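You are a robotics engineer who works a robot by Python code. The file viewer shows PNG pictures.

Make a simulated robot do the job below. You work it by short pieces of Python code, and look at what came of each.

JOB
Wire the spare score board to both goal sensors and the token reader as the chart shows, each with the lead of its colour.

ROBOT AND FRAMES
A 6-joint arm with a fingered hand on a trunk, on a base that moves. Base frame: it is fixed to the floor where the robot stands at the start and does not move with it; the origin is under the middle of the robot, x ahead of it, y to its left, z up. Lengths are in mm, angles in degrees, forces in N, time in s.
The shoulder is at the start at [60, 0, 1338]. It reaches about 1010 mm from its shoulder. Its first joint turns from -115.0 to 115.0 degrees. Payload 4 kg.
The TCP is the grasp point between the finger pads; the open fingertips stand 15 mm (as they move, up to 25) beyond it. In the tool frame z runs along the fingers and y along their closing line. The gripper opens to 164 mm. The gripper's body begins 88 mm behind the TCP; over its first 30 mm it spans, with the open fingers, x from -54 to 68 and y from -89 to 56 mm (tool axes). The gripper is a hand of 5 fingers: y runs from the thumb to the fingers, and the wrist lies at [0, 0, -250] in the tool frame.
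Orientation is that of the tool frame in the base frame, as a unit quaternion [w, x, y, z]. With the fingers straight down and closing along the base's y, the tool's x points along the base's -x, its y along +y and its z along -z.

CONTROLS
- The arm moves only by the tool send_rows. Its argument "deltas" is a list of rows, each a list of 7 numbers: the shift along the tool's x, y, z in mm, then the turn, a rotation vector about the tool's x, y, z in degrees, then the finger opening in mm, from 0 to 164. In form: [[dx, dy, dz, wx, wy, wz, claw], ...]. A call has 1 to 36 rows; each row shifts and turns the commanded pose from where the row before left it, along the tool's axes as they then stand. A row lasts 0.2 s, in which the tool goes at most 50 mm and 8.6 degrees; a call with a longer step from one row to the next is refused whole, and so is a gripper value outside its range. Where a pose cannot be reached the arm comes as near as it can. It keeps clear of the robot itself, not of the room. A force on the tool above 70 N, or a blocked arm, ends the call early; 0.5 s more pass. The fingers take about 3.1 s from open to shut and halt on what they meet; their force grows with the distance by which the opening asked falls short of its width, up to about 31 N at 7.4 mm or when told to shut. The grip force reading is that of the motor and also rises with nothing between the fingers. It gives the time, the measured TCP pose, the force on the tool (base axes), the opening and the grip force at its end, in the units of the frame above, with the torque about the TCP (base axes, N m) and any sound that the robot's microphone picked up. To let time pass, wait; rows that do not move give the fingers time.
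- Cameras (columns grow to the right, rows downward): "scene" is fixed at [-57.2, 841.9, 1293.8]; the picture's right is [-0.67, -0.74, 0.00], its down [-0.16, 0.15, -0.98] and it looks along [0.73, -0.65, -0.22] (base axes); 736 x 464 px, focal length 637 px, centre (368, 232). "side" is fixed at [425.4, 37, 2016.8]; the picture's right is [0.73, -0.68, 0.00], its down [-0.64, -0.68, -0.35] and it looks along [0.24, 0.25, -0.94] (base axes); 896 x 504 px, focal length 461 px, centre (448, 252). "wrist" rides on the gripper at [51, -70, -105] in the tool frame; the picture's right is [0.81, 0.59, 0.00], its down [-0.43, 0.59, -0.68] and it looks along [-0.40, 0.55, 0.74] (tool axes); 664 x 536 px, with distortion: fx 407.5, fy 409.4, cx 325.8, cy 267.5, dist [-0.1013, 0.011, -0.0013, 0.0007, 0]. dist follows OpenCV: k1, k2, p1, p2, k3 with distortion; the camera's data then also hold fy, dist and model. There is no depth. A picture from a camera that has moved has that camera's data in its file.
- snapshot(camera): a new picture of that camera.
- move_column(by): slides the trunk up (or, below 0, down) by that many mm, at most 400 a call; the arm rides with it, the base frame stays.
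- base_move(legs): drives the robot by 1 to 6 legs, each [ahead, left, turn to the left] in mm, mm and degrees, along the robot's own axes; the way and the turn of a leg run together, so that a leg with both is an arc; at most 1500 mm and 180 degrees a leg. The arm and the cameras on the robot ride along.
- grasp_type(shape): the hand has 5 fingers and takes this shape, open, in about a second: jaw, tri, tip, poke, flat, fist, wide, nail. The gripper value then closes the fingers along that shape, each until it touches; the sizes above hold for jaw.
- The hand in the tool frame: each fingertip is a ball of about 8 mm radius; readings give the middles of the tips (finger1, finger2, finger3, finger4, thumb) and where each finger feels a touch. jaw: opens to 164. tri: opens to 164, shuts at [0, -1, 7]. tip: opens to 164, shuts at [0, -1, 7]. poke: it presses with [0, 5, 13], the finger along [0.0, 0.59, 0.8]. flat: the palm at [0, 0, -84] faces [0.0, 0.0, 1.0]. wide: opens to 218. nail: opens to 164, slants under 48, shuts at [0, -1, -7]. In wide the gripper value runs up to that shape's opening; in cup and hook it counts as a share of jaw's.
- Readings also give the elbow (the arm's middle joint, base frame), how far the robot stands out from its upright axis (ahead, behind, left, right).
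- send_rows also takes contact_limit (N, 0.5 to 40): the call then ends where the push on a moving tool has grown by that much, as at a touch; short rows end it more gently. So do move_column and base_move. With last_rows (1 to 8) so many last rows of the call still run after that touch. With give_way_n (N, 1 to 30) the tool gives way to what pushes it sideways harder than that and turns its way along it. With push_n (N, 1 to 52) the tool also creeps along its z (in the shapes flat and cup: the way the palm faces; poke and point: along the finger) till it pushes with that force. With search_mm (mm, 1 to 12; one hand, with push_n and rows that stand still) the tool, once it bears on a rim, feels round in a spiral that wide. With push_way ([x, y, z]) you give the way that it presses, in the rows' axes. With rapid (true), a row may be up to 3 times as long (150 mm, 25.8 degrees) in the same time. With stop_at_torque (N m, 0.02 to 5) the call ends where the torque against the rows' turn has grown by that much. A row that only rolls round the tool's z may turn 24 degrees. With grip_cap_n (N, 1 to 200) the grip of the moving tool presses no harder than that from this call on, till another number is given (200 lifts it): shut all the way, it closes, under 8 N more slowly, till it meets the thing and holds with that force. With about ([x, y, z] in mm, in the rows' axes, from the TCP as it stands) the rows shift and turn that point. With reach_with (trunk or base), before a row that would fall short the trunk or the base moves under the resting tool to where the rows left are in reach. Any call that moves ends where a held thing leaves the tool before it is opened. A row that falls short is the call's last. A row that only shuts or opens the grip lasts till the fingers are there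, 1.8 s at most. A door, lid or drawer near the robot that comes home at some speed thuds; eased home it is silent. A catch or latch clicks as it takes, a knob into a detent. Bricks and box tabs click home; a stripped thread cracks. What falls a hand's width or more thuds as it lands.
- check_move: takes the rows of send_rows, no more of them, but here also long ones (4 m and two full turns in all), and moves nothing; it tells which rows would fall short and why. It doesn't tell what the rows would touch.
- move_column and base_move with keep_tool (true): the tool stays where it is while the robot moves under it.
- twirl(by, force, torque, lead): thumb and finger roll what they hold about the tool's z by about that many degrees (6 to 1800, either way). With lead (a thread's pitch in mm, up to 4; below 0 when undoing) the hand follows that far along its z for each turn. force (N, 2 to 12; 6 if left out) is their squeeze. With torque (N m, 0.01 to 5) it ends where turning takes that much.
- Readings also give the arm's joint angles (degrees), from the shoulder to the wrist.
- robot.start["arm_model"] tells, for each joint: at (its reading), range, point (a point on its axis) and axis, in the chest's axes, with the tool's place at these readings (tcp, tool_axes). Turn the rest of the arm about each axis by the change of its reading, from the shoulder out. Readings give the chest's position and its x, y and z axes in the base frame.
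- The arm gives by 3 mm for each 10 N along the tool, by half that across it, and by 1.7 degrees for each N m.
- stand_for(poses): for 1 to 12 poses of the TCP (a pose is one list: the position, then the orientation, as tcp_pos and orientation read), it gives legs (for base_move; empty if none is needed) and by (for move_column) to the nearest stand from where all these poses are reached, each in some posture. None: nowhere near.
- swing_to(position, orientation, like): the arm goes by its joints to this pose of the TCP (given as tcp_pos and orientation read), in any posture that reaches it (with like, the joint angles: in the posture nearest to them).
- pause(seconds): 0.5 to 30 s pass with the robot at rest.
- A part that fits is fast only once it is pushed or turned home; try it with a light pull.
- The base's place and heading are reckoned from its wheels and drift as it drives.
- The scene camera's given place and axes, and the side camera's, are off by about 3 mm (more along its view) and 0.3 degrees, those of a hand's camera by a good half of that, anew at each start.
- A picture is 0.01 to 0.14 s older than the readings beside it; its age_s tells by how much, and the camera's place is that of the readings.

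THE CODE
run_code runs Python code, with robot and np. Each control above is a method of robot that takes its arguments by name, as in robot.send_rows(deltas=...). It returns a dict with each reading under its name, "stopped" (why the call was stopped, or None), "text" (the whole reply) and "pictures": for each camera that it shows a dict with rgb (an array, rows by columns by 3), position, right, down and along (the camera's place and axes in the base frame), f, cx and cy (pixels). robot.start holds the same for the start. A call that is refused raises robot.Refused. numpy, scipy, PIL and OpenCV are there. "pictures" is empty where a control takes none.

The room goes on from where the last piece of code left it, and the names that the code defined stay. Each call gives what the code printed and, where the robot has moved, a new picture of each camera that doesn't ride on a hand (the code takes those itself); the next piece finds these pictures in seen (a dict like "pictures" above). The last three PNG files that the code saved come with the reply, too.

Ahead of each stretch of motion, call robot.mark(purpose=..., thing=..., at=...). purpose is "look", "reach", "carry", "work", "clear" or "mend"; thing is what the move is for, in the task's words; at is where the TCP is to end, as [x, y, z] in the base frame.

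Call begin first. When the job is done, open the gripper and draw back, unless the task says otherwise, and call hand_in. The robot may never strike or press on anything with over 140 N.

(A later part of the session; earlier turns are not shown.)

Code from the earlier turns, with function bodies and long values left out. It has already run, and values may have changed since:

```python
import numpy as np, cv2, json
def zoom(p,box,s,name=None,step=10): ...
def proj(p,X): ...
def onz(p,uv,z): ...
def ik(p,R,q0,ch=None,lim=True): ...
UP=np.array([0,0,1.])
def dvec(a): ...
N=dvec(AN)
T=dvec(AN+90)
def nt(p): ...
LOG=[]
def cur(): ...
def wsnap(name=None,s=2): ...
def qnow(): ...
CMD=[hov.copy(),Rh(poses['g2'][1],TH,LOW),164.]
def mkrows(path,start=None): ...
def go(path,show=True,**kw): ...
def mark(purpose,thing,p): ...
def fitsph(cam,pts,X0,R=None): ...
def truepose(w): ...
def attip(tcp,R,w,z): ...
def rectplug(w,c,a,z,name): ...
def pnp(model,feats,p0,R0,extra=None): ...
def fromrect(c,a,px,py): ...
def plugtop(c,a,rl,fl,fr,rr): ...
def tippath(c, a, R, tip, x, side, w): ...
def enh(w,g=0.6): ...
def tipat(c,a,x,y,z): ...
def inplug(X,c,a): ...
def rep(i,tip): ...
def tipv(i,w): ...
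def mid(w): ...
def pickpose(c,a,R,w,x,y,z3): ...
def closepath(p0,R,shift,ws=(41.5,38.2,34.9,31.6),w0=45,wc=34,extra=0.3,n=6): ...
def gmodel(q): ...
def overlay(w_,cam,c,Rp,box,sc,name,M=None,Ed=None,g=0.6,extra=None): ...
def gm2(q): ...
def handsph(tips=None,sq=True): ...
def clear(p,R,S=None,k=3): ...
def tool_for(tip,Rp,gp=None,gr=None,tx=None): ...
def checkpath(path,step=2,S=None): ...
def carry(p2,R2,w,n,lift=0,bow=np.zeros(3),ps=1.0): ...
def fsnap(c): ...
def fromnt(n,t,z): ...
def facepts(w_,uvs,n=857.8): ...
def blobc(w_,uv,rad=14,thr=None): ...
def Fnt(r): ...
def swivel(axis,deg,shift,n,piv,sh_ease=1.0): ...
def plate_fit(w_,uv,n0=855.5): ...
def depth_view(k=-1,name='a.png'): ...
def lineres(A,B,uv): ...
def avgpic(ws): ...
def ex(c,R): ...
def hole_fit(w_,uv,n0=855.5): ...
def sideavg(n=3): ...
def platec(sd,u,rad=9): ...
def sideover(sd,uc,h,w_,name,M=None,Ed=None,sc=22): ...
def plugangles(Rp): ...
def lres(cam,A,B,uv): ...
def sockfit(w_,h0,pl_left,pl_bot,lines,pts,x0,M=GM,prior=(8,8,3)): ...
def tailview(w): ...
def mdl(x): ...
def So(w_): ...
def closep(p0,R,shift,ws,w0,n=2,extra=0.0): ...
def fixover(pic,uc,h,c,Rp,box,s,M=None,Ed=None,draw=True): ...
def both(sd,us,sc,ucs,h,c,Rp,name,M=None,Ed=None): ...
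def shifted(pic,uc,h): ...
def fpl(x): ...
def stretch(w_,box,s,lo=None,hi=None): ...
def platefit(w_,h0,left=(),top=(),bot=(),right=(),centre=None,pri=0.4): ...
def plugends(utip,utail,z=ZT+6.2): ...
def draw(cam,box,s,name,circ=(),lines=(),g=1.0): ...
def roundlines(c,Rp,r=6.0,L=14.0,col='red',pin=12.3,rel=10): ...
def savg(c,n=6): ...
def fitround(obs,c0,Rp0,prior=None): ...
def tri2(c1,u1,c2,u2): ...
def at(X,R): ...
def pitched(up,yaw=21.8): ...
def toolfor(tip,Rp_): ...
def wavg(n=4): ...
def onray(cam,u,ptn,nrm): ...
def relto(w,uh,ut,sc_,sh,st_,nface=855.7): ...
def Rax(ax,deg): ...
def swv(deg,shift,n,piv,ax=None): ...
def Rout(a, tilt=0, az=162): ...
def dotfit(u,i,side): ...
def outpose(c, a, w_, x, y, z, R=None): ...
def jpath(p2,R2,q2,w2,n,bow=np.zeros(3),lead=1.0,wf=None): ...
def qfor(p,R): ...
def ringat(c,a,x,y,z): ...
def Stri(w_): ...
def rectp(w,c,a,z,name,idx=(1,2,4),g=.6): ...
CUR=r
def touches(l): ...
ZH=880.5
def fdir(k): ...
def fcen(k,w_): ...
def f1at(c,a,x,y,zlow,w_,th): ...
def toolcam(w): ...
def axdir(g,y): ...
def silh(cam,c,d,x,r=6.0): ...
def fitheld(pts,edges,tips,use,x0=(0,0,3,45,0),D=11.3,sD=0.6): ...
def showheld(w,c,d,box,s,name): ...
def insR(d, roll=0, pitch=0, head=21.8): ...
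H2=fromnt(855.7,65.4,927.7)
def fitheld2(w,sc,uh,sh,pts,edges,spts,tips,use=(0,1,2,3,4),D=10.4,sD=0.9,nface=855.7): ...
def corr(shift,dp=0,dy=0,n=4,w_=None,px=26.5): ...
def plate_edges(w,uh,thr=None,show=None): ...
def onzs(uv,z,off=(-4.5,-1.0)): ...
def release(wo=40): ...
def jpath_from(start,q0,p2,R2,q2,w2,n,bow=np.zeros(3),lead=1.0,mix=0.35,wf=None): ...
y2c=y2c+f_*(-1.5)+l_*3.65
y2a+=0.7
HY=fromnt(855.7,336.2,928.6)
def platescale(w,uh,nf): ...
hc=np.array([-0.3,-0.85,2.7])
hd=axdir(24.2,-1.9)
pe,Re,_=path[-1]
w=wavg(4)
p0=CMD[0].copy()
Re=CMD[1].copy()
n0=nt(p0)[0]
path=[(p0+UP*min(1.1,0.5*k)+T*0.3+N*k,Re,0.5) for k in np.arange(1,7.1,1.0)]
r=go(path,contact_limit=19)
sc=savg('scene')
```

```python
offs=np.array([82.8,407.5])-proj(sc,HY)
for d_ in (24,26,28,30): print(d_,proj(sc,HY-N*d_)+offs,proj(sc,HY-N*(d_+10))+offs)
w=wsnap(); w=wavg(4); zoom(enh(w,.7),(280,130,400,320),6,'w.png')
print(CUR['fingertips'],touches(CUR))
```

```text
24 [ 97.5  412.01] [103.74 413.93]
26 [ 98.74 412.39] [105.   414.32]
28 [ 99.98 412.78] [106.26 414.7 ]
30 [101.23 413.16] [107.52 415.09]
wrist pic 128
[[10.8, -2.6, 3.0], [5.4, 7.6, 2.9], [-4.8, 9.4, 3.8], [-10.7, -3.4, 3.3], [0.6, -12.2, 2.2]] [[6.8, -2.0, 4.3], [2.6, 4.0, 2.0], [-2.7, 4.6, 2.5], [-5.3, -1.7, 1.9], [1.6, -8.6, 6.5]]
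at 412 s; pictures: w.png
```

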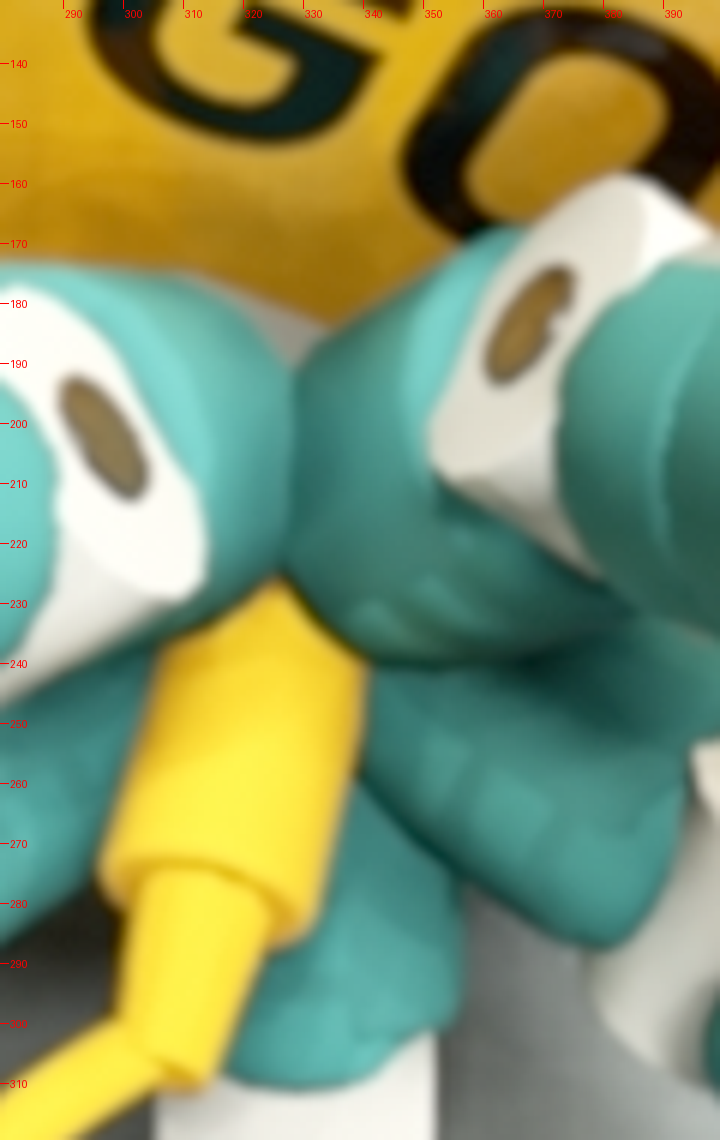

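```python
p0=CMD[0].copy(); Re=CMD[1].copy(); n0=nt(cur()[0])[0]
path=[(p0+UP*0.3+N*k,Re,0.5) for k in np.arange(1,5.1,1.0)]
r=go(path,contact_limit=12); Fnt(r); print('advance',nt(cur()[0])[0]-n0)
sc=savg('scene'); zoom(enh(sc,.8),(60,375,150,440),12,'sc.png',5)
```

```text
t 412.7 tcp [655.5, 622.7, 930.9] nt [839.87 334.74 930.9 ] F [-22.6, -9.1, 3.7] M [0.0, -0.15, 0.14] w 19.6 gf 20.5 stop None
  q [-59.8, 81.1, 0.0, 66.7, 50.0, -41.6, 96.0] chest [87.0, 2.2, 1338.3]
  err [-10.83  -4.43  -0.7 ] [-0.31 -0.15  0.05] tips [[11.4, -1.9, 2.0], [5.9, 9.4, 3.2], [-4.8, 9.4, 3.8], [-10.7, -3.4, 3.3], [-0.7, -10.9, 3.3]]
  >> touch: [[6.1, -0.1, 3.3], [3.0, 5.2, 2.9], [-2.8, 5.6, 1.9], [-5.7, -1.7, 2.7], [2.3, -8.9, 7.5]]
  >> joints allow a turn about the tool's z of: [70.0, -260.0]
F nt [-24.36  -0.06   3.7 ] M nt [-0.06 -0.14  0.14]
advance -0.0742735671100263
at 413 s; pictures: scene, side, sc.png
```

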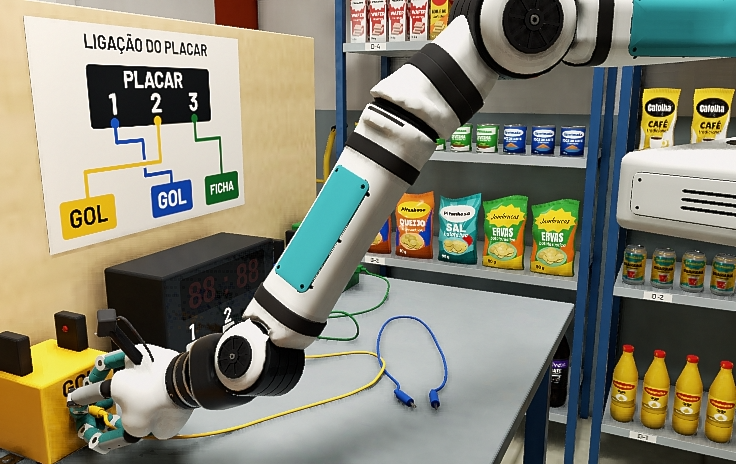

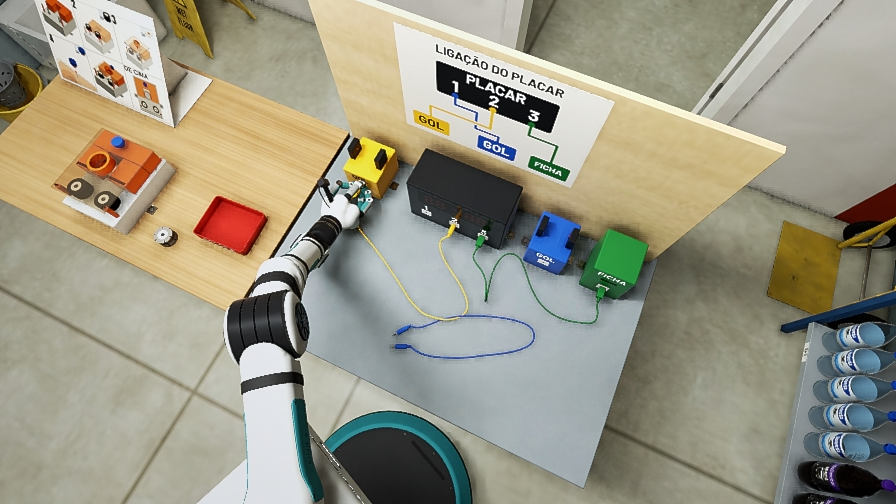

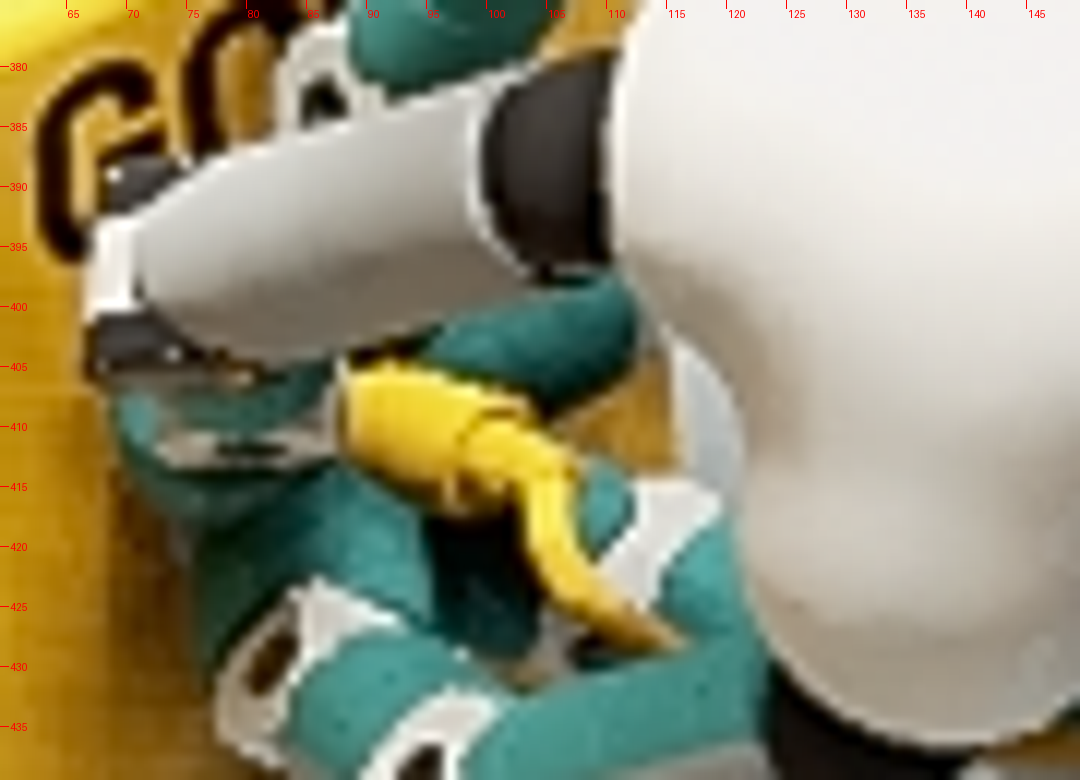

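```python
print([(i,ln) for i,l in enumerate(LOG) for ln in l['text'].split('\n') if 'heard' in ln])
p0=CMD[0].copy(); Re=CMD[1].copy()
path=[(p0-N*k,Re,w_) for k,w_ in[(5,0.5),(10,0.5),(12.5,0.5),(14,22),(17.7,22),(17.7,22),(17.7,12),(17.7,2),(17.7,2),(17.7,2)]]
mark('mend','second yellow lead plug in the yellow goal sensor',path[-1][0])
r=go(path,grip_cap_n=20); Fnt(r)
w=wsnap(); w=wavg(4); zoom(enh(w,.7),(280,130,400,320),6,'w.png')
sc=savg('scene'); zoom(enh(sc,.8),(60,375,150,440),12,'sc.png',5)
```

```text
[(32, 'heard: snap'), (56, 'heard: snap'), (120, 'heard: snap')]
t 415.8 tcp [652.0, 622.5, 933.2] nt [836.55 335.85 933.2 ] F [0.5, 1.3, 2.1] M [0.06, -0.11, -0.03] w 13.4 gf 20.2 stop None
  q [-60.2, 79.9, 0.0, 68.9, 49.7, -43.0, 97.4] chest [91.5, 3.6, 1338.5]
  err [2.1  1.94 1.6 ] [ 0.05 -0.11 -0.56] tips [[11.1, -3.0, 4.1], [6.1, 7.3, 3.5], [-7.5, 9.1, 5.0], [-12.2, -3.9, 5.1], [-0.6, -11.9, 4.8]]
  >> mean force: [-0.24, 0.29, 0.89]
  >> touch: [[7.1, -2.3, 7.4], [2.9, 3.0, 5.5], [-4.5, 4.3, 2.4], [-7.0, -1.8, 3.6], [0.2, -6.9, 5.6]]
  >> joints allow a turn about the tool's z of: [70.0, -270.0]
F nt [-0.12  0.36  0.89] M nt [ 0.01 -0.12 -0.03]
wrist pic 129
at 416 s; pictures: scene, side, w.png, sc.png
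```

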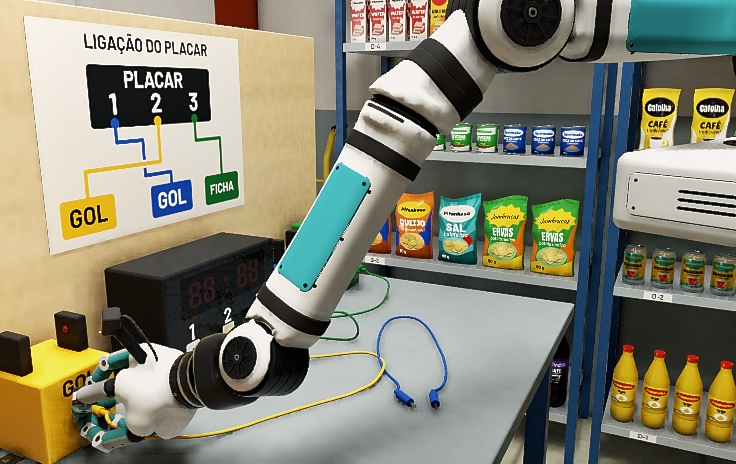

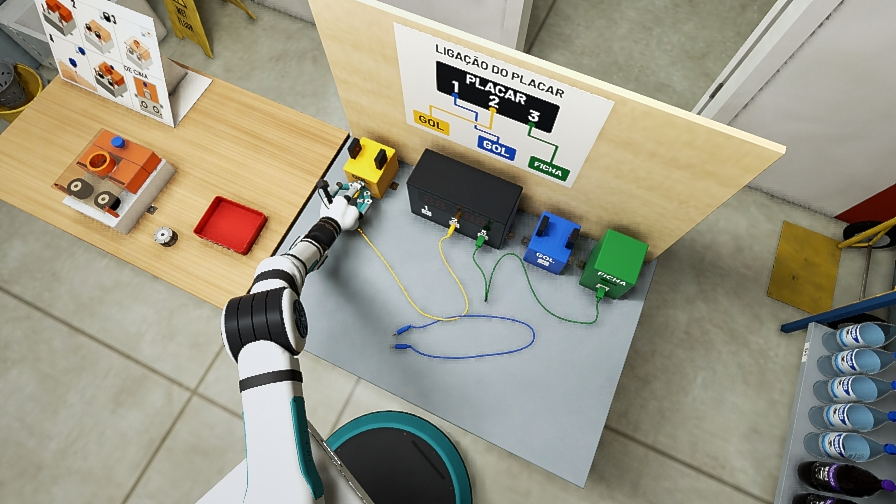

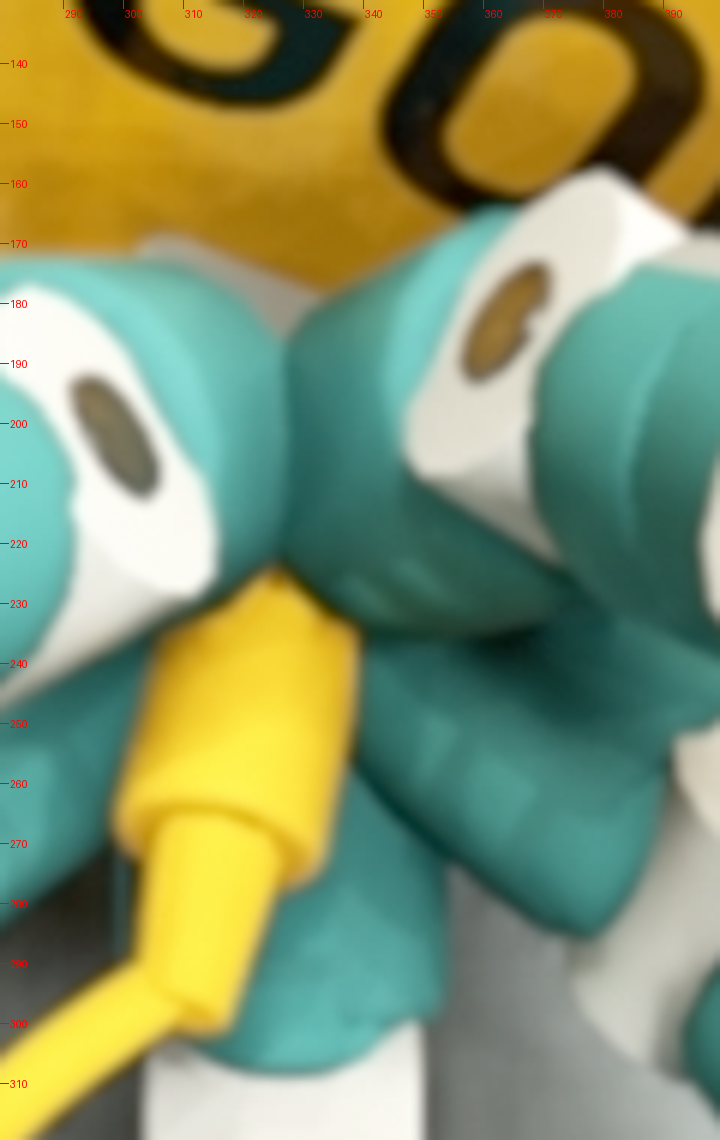

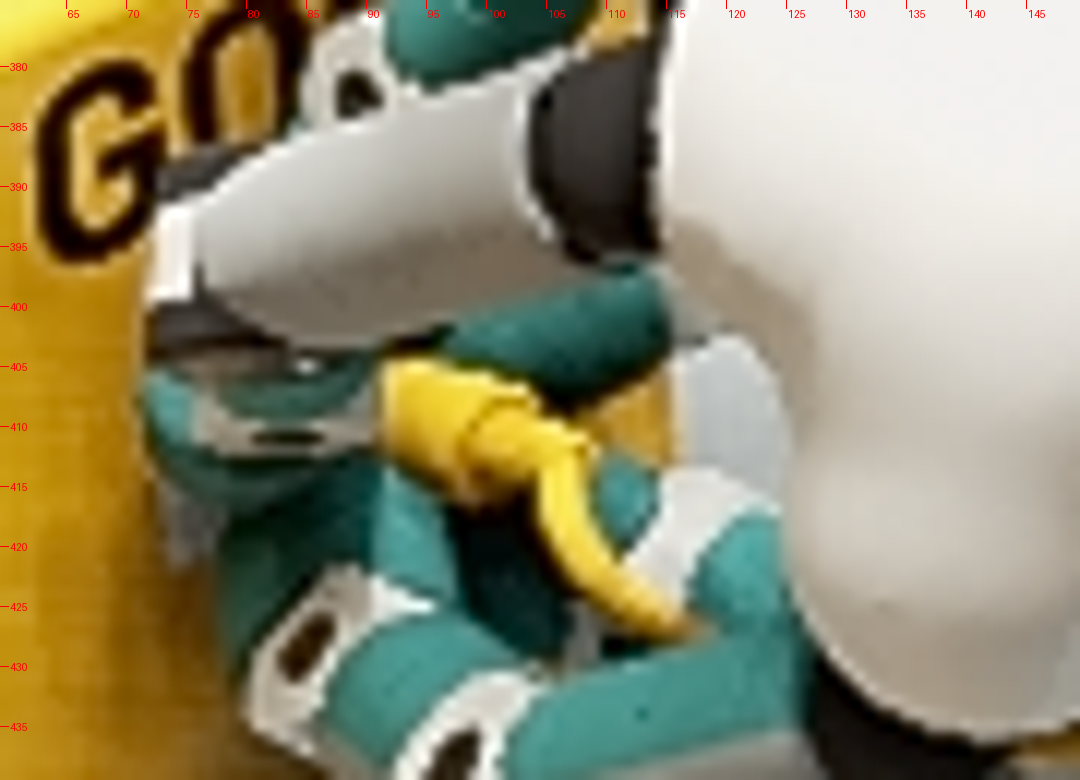

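```python
p0=CMD[0].copy(); Re=CMD[1].copy(); piv=np.array([-0.5,-0.6,4.5]); X0=p0+Re@piv; n0=nt(cur()[0])[0]
path=[]
for k,dg in [(0.3,1.5),(1,3),(2.2,3),(3.5,3),(5,3),(6.5,3),(8,3),(9.3,3),(10.6,3),(11.8,3)]:
    R=Rax(T,-dg)@Re; path.append((X0+N*k-R@piv,R,2))
print(clear(path[3][0],path[3][1],So(9),8))
mark('work','second yellow lead plug into the yellow goal sensor',p0+N*2.5)
r=go(path,contact_limit=23); Fnt(r); print('advance',nt(cur()[0])[0]-n0)
w=wsnap(); w=wavg(4); zoom(enh(w,.7),(280,130,400,320),6,'w.png')
sc=savg('scene'); zoom(enh(sc,.8),(60,375,150,440),12,'sc.png',5)
```

```text
[(2.0, 'tip0', 'yellow'), (4.9, 'tip4', 'yellow'), (5.3, 'tip1', 'yellow'), (9.8, 'dj0', 'yellow'), (10.0, 'tip3', 'yellow'), (10.2, 'tip2', 'yellow'), (10.3, 'mj2', 'table'), (16.7, 'dj4', 'yellow')]
t 417.9 tcp [655.3, 620.8, 932.7] nt [838.98 333.05 932.7 ] F [-14.9, -8.7, 5.0] M [0.03, -0.12, -0.01] w 13.8 gf 20.0 stop None
  q [-60.3, 82.1, 0.0, 66.8, 48.2, -45.5, 98.3] chest [88.6, 2.4, 1337.6]
  err [-5.47 -4.11  1.31] [-0.09  0.14 -0.56] tips [[10.8, -2.8, 3.3], [5.9, 9.2, 3.9], [-7.7, 9.6, 5.5], [-12.2, -3.9, 5.1], [0.3, -11.5, 4.4]]
  >> touch: [[5.8, -1.4, 8.6], [2.2, 4.1, 5.0], [-3.6, 5.4, 2.7], [-6.9, -2.4, 3.8], [0.0, -5.6, 4.7]]
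  >> joints allow a turn about the tool's z of: [70.0, -270.0]
  >> heard: snap
F nt [-17.07  -2.54   5.  ] M nt [-0.02 -0.12 -0.01]
advance 2.4326779082715575
wrist pic 130
at 418 s; pictures: scene, side, w.png, sc.png
```

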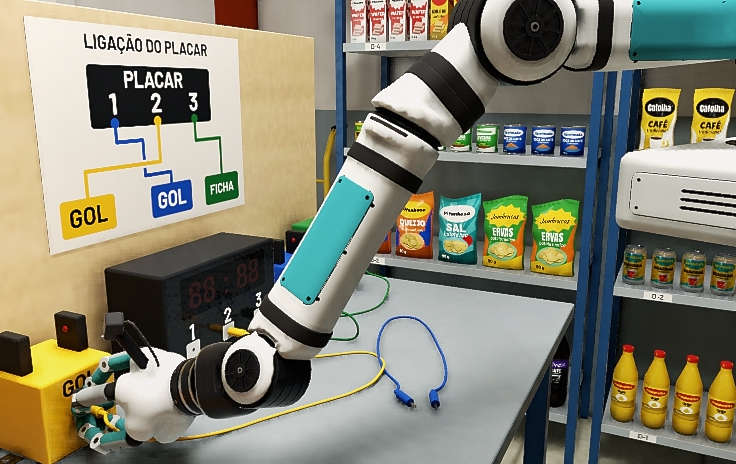

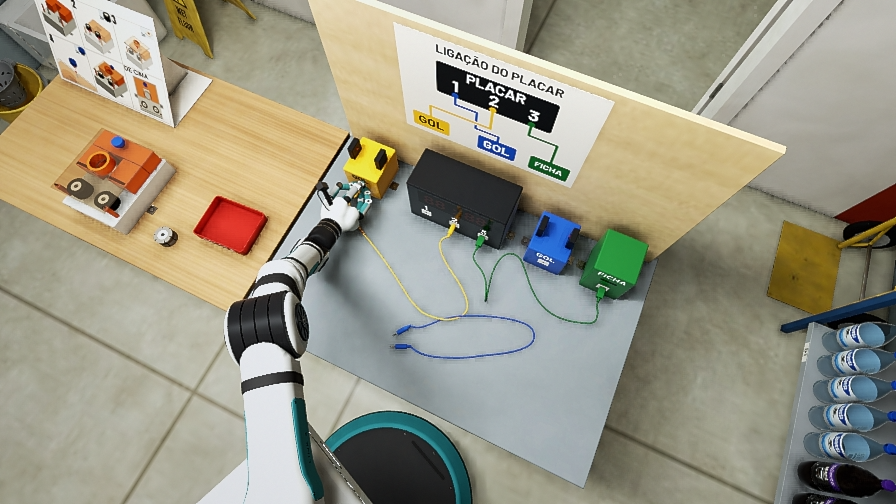

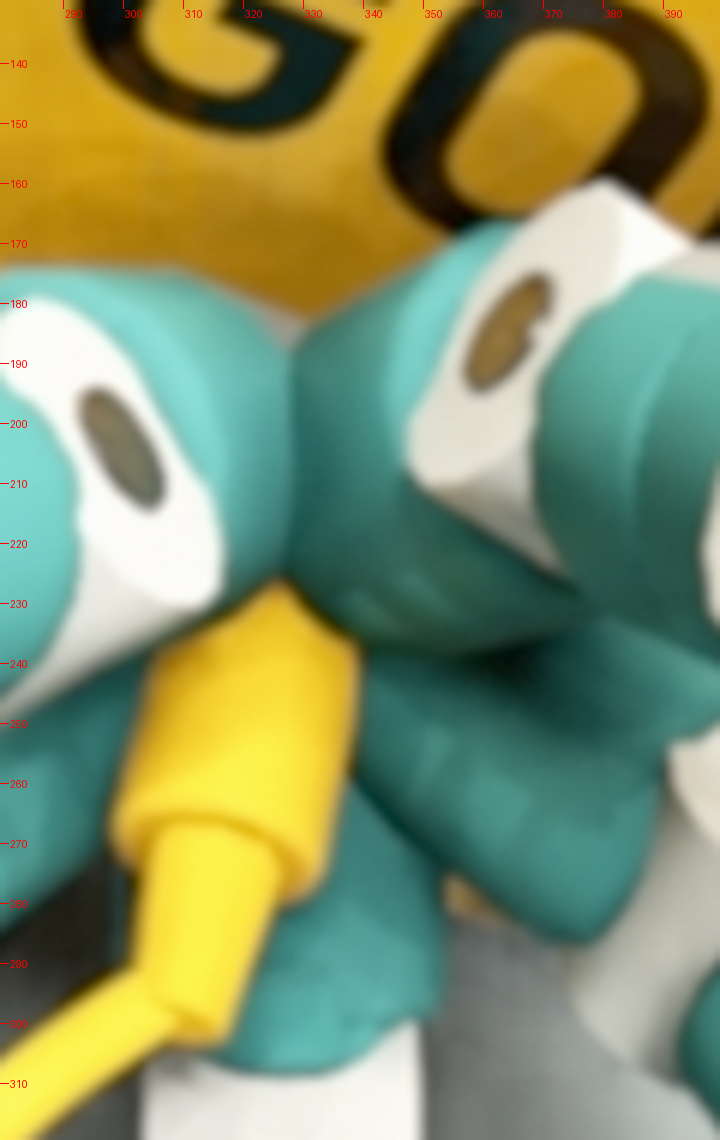

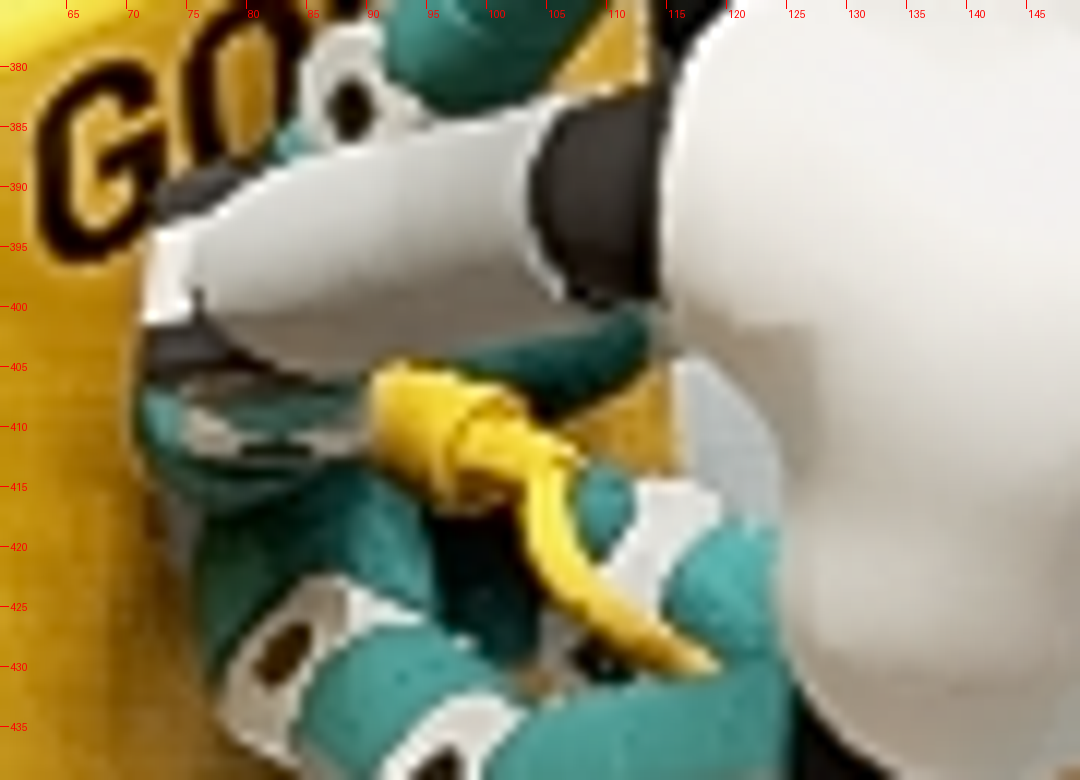

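```python
p0=CMD[0].copy(); Re=CMD[1].copy()
path=[(p0-N*k,Re,2) for k in (3,6.5,9.5,11.3,12.5,12.5,12.5)]
mark('work','second yellow lead plug in the yellow goal sensor',path[-1][0])
r=go(path); Fnt(r)
sc=savg('scene',8); sd=savg('side',8); zoom(enh(sc,.8),(365,355,465,425),10,'sc.png',5); zoom(enh(sd,.8),(375,290,475,365),10,'sd.png',5)
```

```text
t 419.4 tcp [654.7, 620.4, 932.4] nt [838.28 332.9  932.4 ] F [5.8, 4.7, 1.8] M [0.01, -0.05, -0.02] w 13.7 gf 20.1 stop None
  q [-60.5, 81.5, 0.0, 68.1, 47.8, -46.3, 99.3] chest [92.5, 5.7, 1339.0]
  err [5.54 0.13 1.01] [ 0.23  0.04 -0.67] tips [[10.8, -2.8, 3.3], [5.9, 9.1, 5.0], [-6.8, 8.4, 5.4], [-11.3, -3.6, 5.7], [0.3, -11.5, 4.4]]
  >> mean force: [5.72, 2.83, 2.4]
  >> touch: [[5.6, -1.9, 7.2], [2.8, 3.9, 4.0], [-3.9, 5.3, 2.7], [-7.0, -2.2, 4.3], [0.1, -7.6, 6.0]]
  >> joints allow a turn about the tool's z of: [70.0, -270.0]
F nt [6.36 0.5  2.4 ] M nt [-0.01 -0.05 -0.02]
at 419 s; pictures: scene, side, sc.png, sd.png
```

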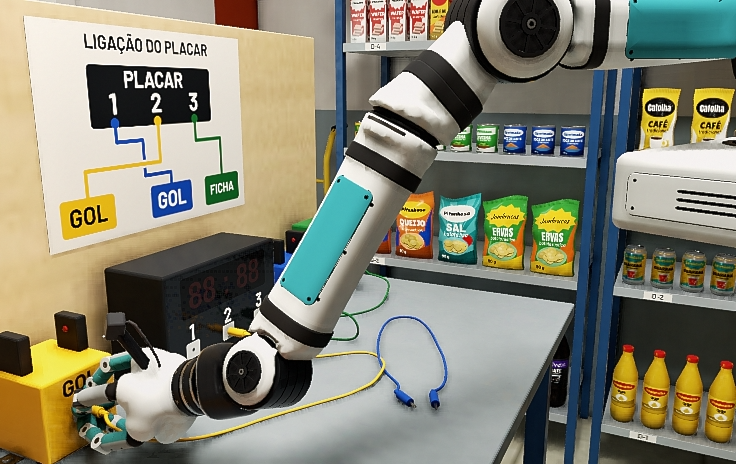

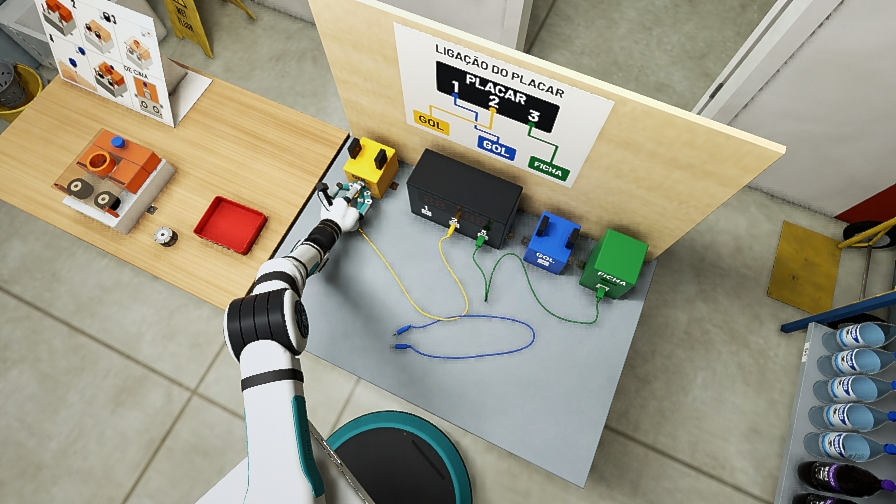

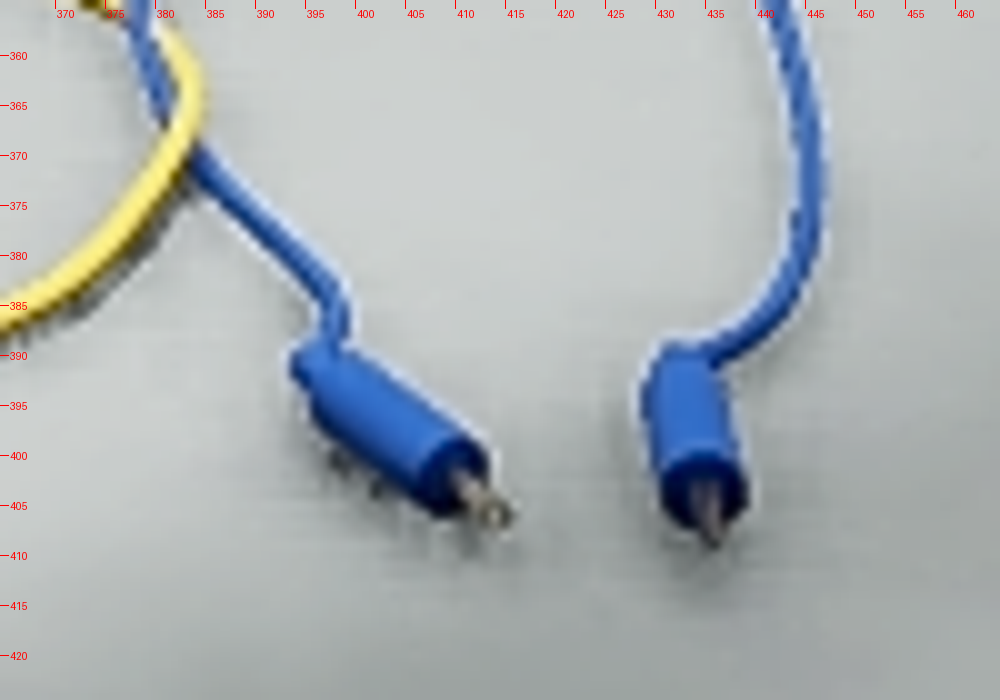

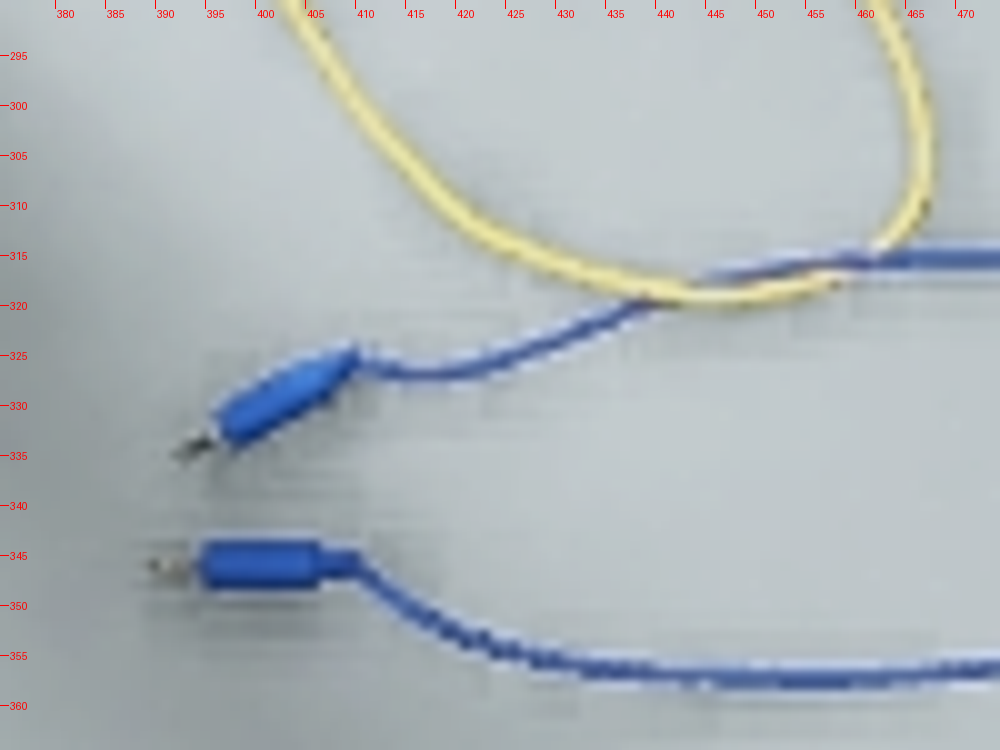

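```python
tipT=y2c+dvec(y2a)*26.5; tipT[2]=ZH+6
offT=np.array([329.3,419.2])-proj(sc,tipT); print('scene off on table',offT)
for nm,(s1_,s2_,d1,d2) in dict(b1=((414.7,406.2),(395,390),(392.2,335.2),(410,325.3)),b2=((435.7,408),(432,390.5),(389.7,346),(410.3,345.8))).items():
    A=onz(sc,np.array(s1_)-offT,ZH+6); B=onz(sc,np.array(s2_)-offT,ZH+6); C=onz(sd,d1,ZH+6); D=onz(sd,d2,ZH+6)
    print(nm,'scene',A,B,np.linalg.norm(A-B).round(1),np.degrees(np.arctan2(*(A-B)[[1,0]])).round(1),'side',C,D,np.linalg.norm(C-D).round(1),np.degrees(np.arctan2(*(C-D)[[1,0]])).round(1))
print('side check, seated y1 plug centre',proj(sd,H2-N*14)); zoom(enh(sd,.8),(435,210,495,255),14,'sd.png',5)
```

```text
scene off on table [-4.09 -0.44]
b1 scene [467.94 280.33 886.5 ] [517.96 267.2  886.5 ] 51.7 165.3 side [463.74 275.94 886.5 ] [511.72 264.42 886.5 ] 49.3 166.5
b2 scene [446.3  263.44 886.5 ] [482.79 230.23 886.5 ] 49.3 137.7 side [442.19 260.22 886.5 ] [479.01 226.38 886.5 ] 50.0 137.4
side check, seated y1 plug centre [452.24 226.53]
at 419 s; pictures: sd.png
```

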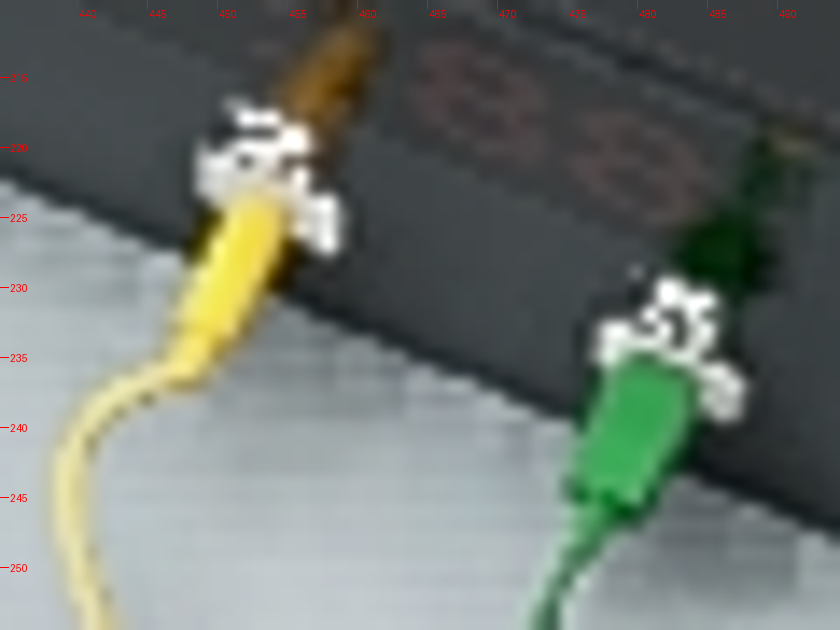

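```python
b1a=166.0; b1c=np.array([493.9,273.5,ZH+6])
w=wsnap(); pt_,Rt_=truepose(w); print(CMD[0],pt_,cur()[0]); ch=np.array([91,4.5,1338.])
CMD[0]=(pt_+cur()[0])/2-N*3.7
def release(wo=40,first=2.0):
    p0=CMD[0].copy(); R0=CMD[1].copy()
    return [(p0+N*a+UP*b,R0,c) for a,b,c in[(first,0,20),(-3,0.5,30),(-12,5,wo),(-26,16,wo),(-43,33,wo)]]
rel=release(); q0,e=ik(rel[-1][0],rel[-1][1],qnow(),ch)
p2,R2,w2=f1at(b1c,b1a,25,0,15,32,4.5); q2=qfor(p2,R2); print(q0,q2,nt(p2))
path=rel+jpath_from(rel[-1],q0,p2,R2,q2,32,26,bow=UP*40,lead=1.1,mix=0.5)
checkpath(path,3,So(36))
```

```text
wrist pic 131
[649.16 620.27 931.39] [653.85 620.66 930.85] [654.7 620.4 932.4]
[-63.17  73.29  81.56  47.03 -50.39 103.08] [-36.1   50.2  113.44  10.36  19.55 -31.78] [559.94  70.67 909.07]
max step 24.0 7.8
0 [836. 333. 932.] [-60.  82.  69.  47. -46. 100.] 0.0 [(-1.9, 'tip0', 'yellow'), (4.2, 'tip4', 'yellow')]
3 [808. 333. 948.] [-62.  77.  77.  47. -49. 102.] 0.0 [(21.6, 'mj2', 'table'), (25.8, 'dj2', 'table')]
6 [780. 321. 969.] [-62.  69.  87.  45. -47.  97.] 0.0 [(50.0, 'mj2', 'table'), (51.3, 'dj2', 'table')]
9 [758. 295. 976.] [-60.  62.  96.  42. -40.  84.] 0.0 [(61.2, 'dj3', 'table'), (64.1, 'mj3', 'table')]
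12 [730. 263. 980.] [-57.  55. 104.  37. -32.  67.] 0.0 [(66.2, 'dj3', 'table'), (69.1, 'tip3', 'table')]
15 [698. 227. 980.] [-53.  50. 111.  32. -22.  49.] 0.0 [(70.7, 'tip3', 'table'), (71.3, 'dj3', 'table')]
18 [664. 189. 974.] [-49.  46. 115.  27. -12.  29.] 0.0 [(69.2, 'tip3', 'table'), (72.0, 'tip4', 'table')]
21 [632. 152. 963.] [-45.  44. 117.  21.  -2.  11.] 0.0 [(61.6, 'tip4', 'table'), (62.8, 'tip3', 'table')]
24 [602. 119. 948.] [-41.  44. 117.  17.   7.  -7.] 0.0 [(48.6, 'tip4', 'table'), (50.5, 'tip3', 'table')]
27 [578.  91. 929.] [-38.  47. 116.  13.  14. -22.] 0.0 [(33.0, 'tip4', 'table'), (33.1, 'tip3', 'table')]
30 [560.  71. 909.] [-36.  50. 113.  10.  20. -32.] 0.0 [(13.4, 'tip2', 'table'), (13.4, 'tip3', 'table')]
would fall short: row 23 (row 23: the arm can't take that pose from this posture; short by 11.0 mm and 5.0 degrees; another posture of the arm reaches the last pose; with reach_with the robot looks for a place from which the rows are in reach)
fingertips at the last pose, as now bent (base frame): [[481.0, 279.0, 907.0], [490.0, 286.0, 907.0], [501.0, 281.0, 905.0], [498.0, 267.0, 905.0], [485.0, 267.0, 906.0]]
at 419 s; pictures: scene, side
```

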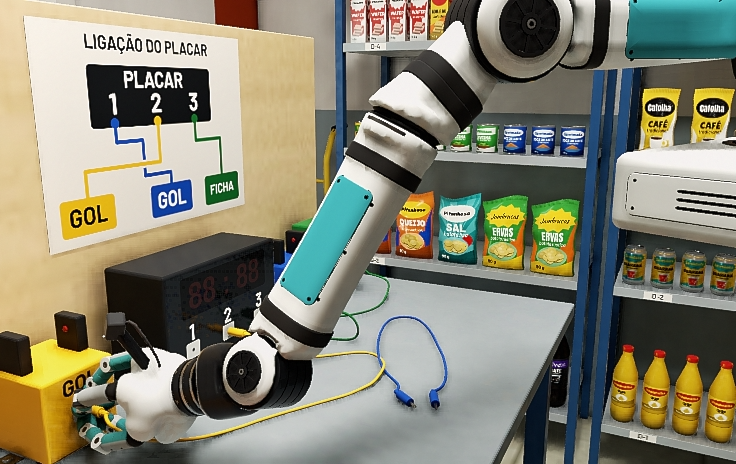

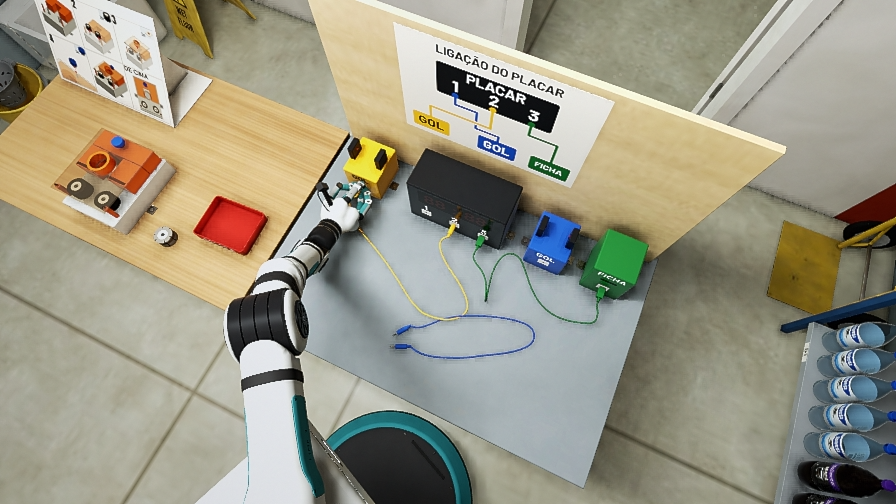

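```python
def bestpath(p2,R2,q2,w2,ns,**kw):
    for n in ns:
        for mix in (0.45,0.35,0.55,0.4,0.5):
            path=jpath_from(CMD,qnow(),p2,R2,q2,w2,n,mix=mix,**kw); rows=mkrows(path)
            if max(np.linalg.norm(r_[3:6]) for r_ in rows)>8.5: continue
            t=robot.check_move(deltas=rows)['text']
            if t.startswith('every row'): print('n',n,'mix',mix); return path
    return None
mark('clear','second yellow lead plug in the yellow goal sensor',rel[-1][0])
r=go(rel)
if r['stopped'] is None and np.linalg.norm(r['ft_force'])<2.5:
    w=wsnap(); pt_,Rt_=truepose(w); CMD[0]=(pt_+cur()[0]+CMD[0])/3
    path=bestpath(p2,R2,q2,32,(26,27,25,28),bow=UP*38,lead=1.1)
    if path:
        mark('reach','blue lead plug',p2)
        r=go(path)
        w=wsnap(); w=wavg(4); rectp(w,b1c,b1a,ZH+6,'r.png',idx=(0,1,2,3,4))
sc=savg('scene'); zoom(enh(sc,.8),(50,370,200,460),7,'sc.png',10)
```

```text
t 420.9 tcp [610.2, 604.2, 965.2] nt [790.94 334.38 965.2 ] F [0.9, -0.5, 0.5] M [0.0, 0.01, -0.03] w 40.3 gf 0.0 stop None
  q [-63.3, 73.0, 0.0, 81.4, 48.0, -50.2, 102.8] chest [90.8, 4.7, 1339.0]
  err [-0.72  1.01  0.58] [ 0.1   0.22 -0.41] tips [[26.3, -8.7, 7.4], [15.5, 21.8, 6.2], [-15.1, 21.8, 6.9], [-25.3, -7.9, 5.9], [-0.3, -28.8, 5.6]]
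  >> joints allow a turn about the tool's z of: [70.0, -270.0]
wrist pic 132
n 26 mix 0.35
t 426.5 tcp [491.6, 275.3, 911.4] nt [558.68  73.05 911.4 ] F [-0.9, -0.6, -0.6] M [0.01, 0.02, -0.01] w 33.3 gf 0.0 stop None
  q [-36.5, 49.7, 0.0, 113.3, 10.9, 20.4, -31.3] chest [90.7, 2.7, 1337.4]
  err [-2.05  1.74  2.33] [ 0.    0.33 -0.44] tips [[23.1, -8.4, 5.9], [14.1, 19.1, 6.2], [-13.9, 19.8, 7.2], [-23.0, -8.2, 6.3], [0.3, -24.0, 5.9]]
  >> joints allow a turn about the tool's z of: [200.0, -140.0]
wrist pic 133
tip 1 [27.53 -2.08 27.5 ]
tip 2 [ 10.41 -25.35  25.69]
tip 3 [-16.2  -17.19  22.41]
tip 4 [-16.09  12.25  23.35]
tip 5 [10.86 19.9  26.09]
at 427 s; pictures: scene, side, r.png, sc.png
```

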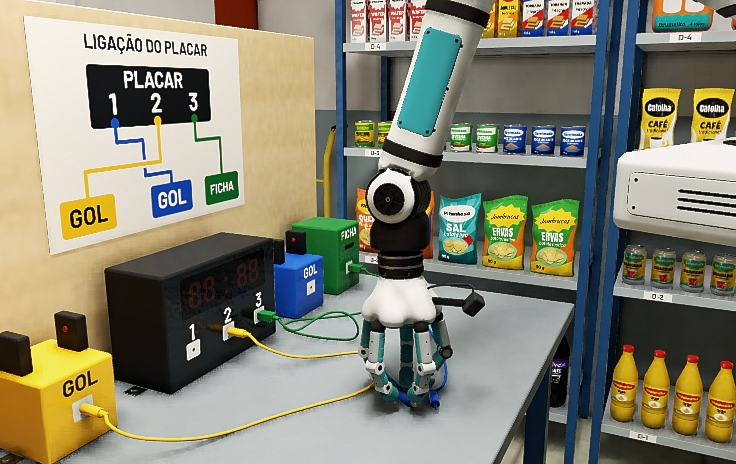

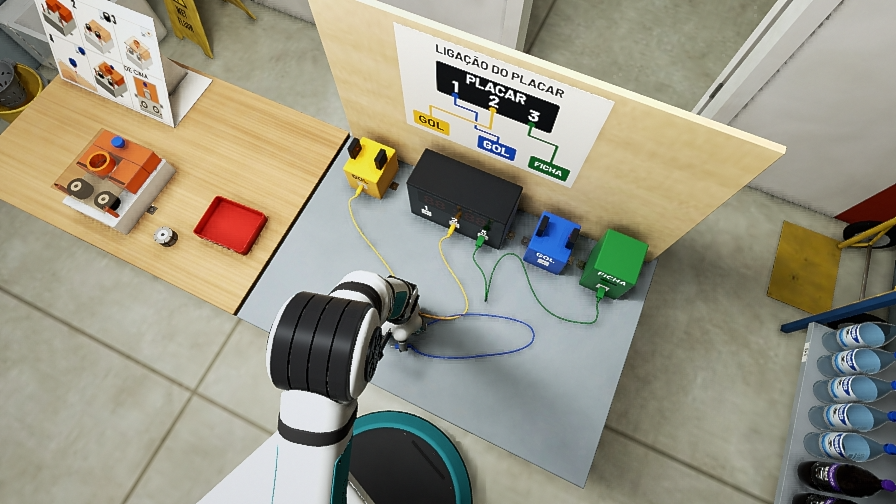

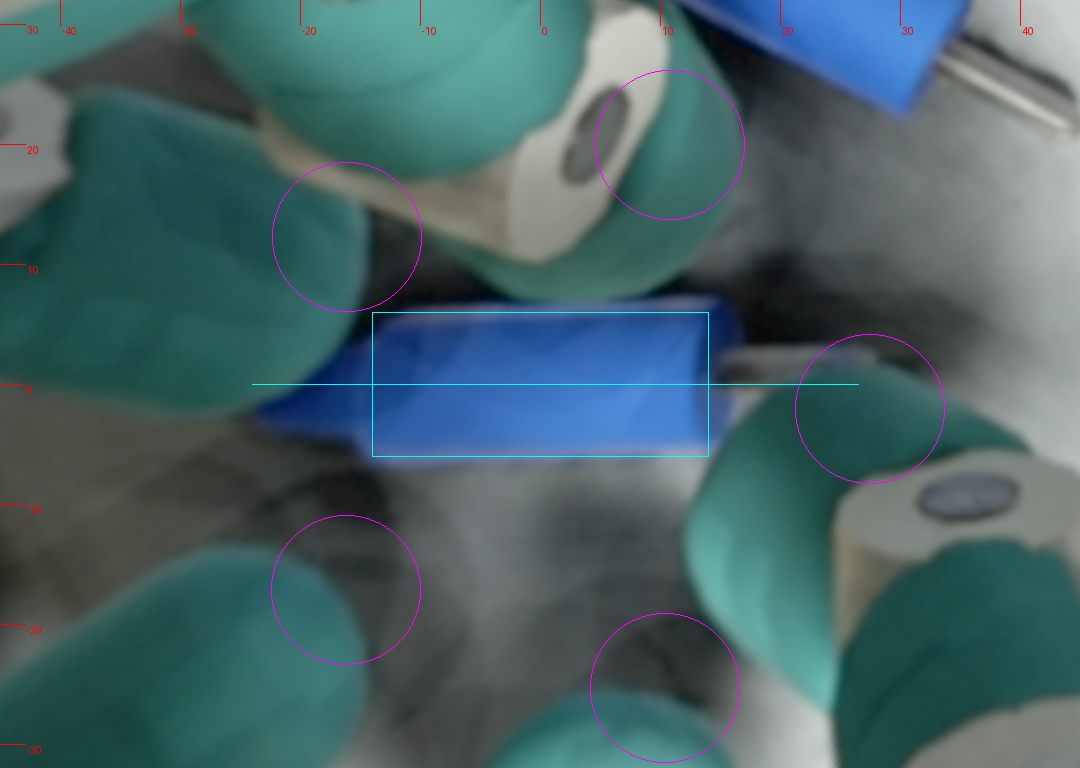

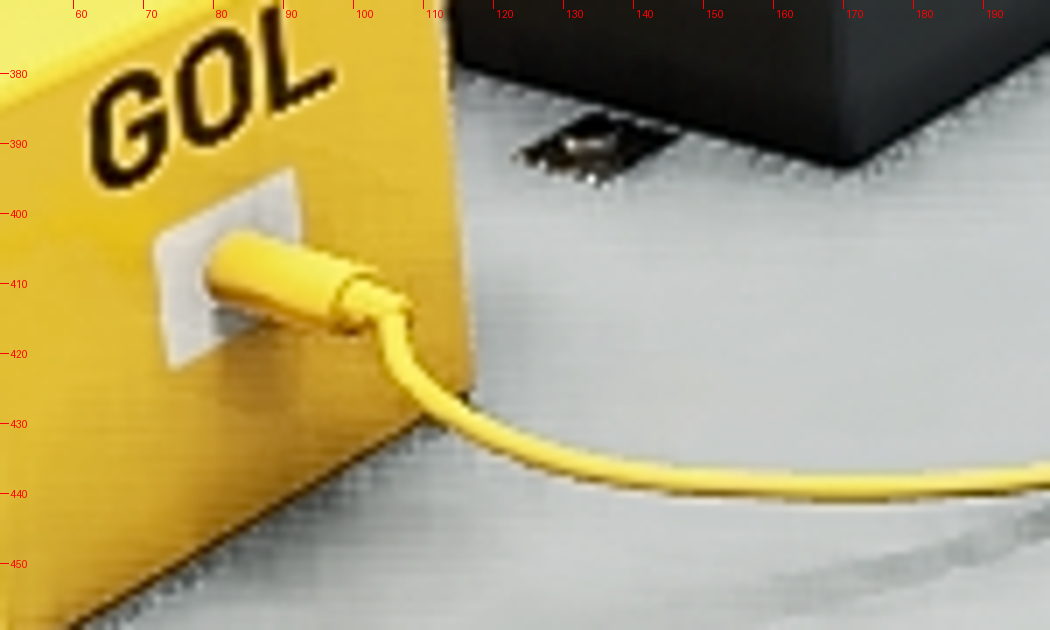

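```python
f_=dvec(b1a); l_=dvec(b1a+90)
b1c=b1c+f_*1.0+l_*0.3; b1a+=2.6
pc=CMD[0].copy(); Rc0=CMD[1].copy(); dxy=f_*(-1.2)+l_*2.9
zs=[1.8,4.8,7.6,9.8,11.4,12.6,13.5,14.3,15.0]
path=[(pc+dxy*min(1,(i+1)/2.5)-UP*z,Rax(UP,min(1,(i+1)/2.5)*2.0)@Rc0,32) for i,z in enumerate(zs)]
mark('reach','blue lead plug',path[-1][0])
r=go(path,contact_limit=1.6)
w=wsnap(); w=wavg(4)
rectp(w,b1c,b1a,ZH+10,'r.png',idx=(0,1,2,3,4))
sc=savg('scene'); zoom(enh(sc,.8),(365,365,445,420),12,'sc.png',5)
```

```text
t 428.7 tcp [493.0, 273.4, 897.5] nt [559.28  70.76 897.5 ] F [-0.5, 0.1, 2.4] M [0.01, 0.05, -0.01] w 33.0 gf 0.1 stop stopped in row 8: the force on the tool changed by as much as was asked; the commanded pose now lies on the row's line, as far along as the tool got
  q [-36.2, 51.6, 0.0, 112.5, 11.3, 19.3, -33.8] chest [90.3, 2.5, 1337.5]
  err [-1.11  2.94  3.43] [-0.05  0.34 -0.63] tips [[22.9, -6.9, 6.8], [14.1, 19.1, 6.2], [-13.9, 19.8, 7.2], [-23.0, -8.2, 6.3], [0.3, -24.0, 5.9]]
  >> touch: [[22.0, -7.8, 15.5], -, -, -, -]
  >> joints allow a turn about the tool's z of: [200.0, -140.0]
  >> stopped in row 8: the force on the tool changed by as much as was asked; the commanded pose now lies on the row's line, as far along as the tool got
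wrist pic 134
tip 1 [25.49 -0.96 13.71]
tip 2 [  8.63 -22.61  12.88]
tip 3 [-17.86 -14.04   9.61]
tip 4 [-17.3   15.39  10.54]
tip 5 [ 9.77 22.63 13.25]
at 429 s; pictures: scene, side, r.png, sc.png
```

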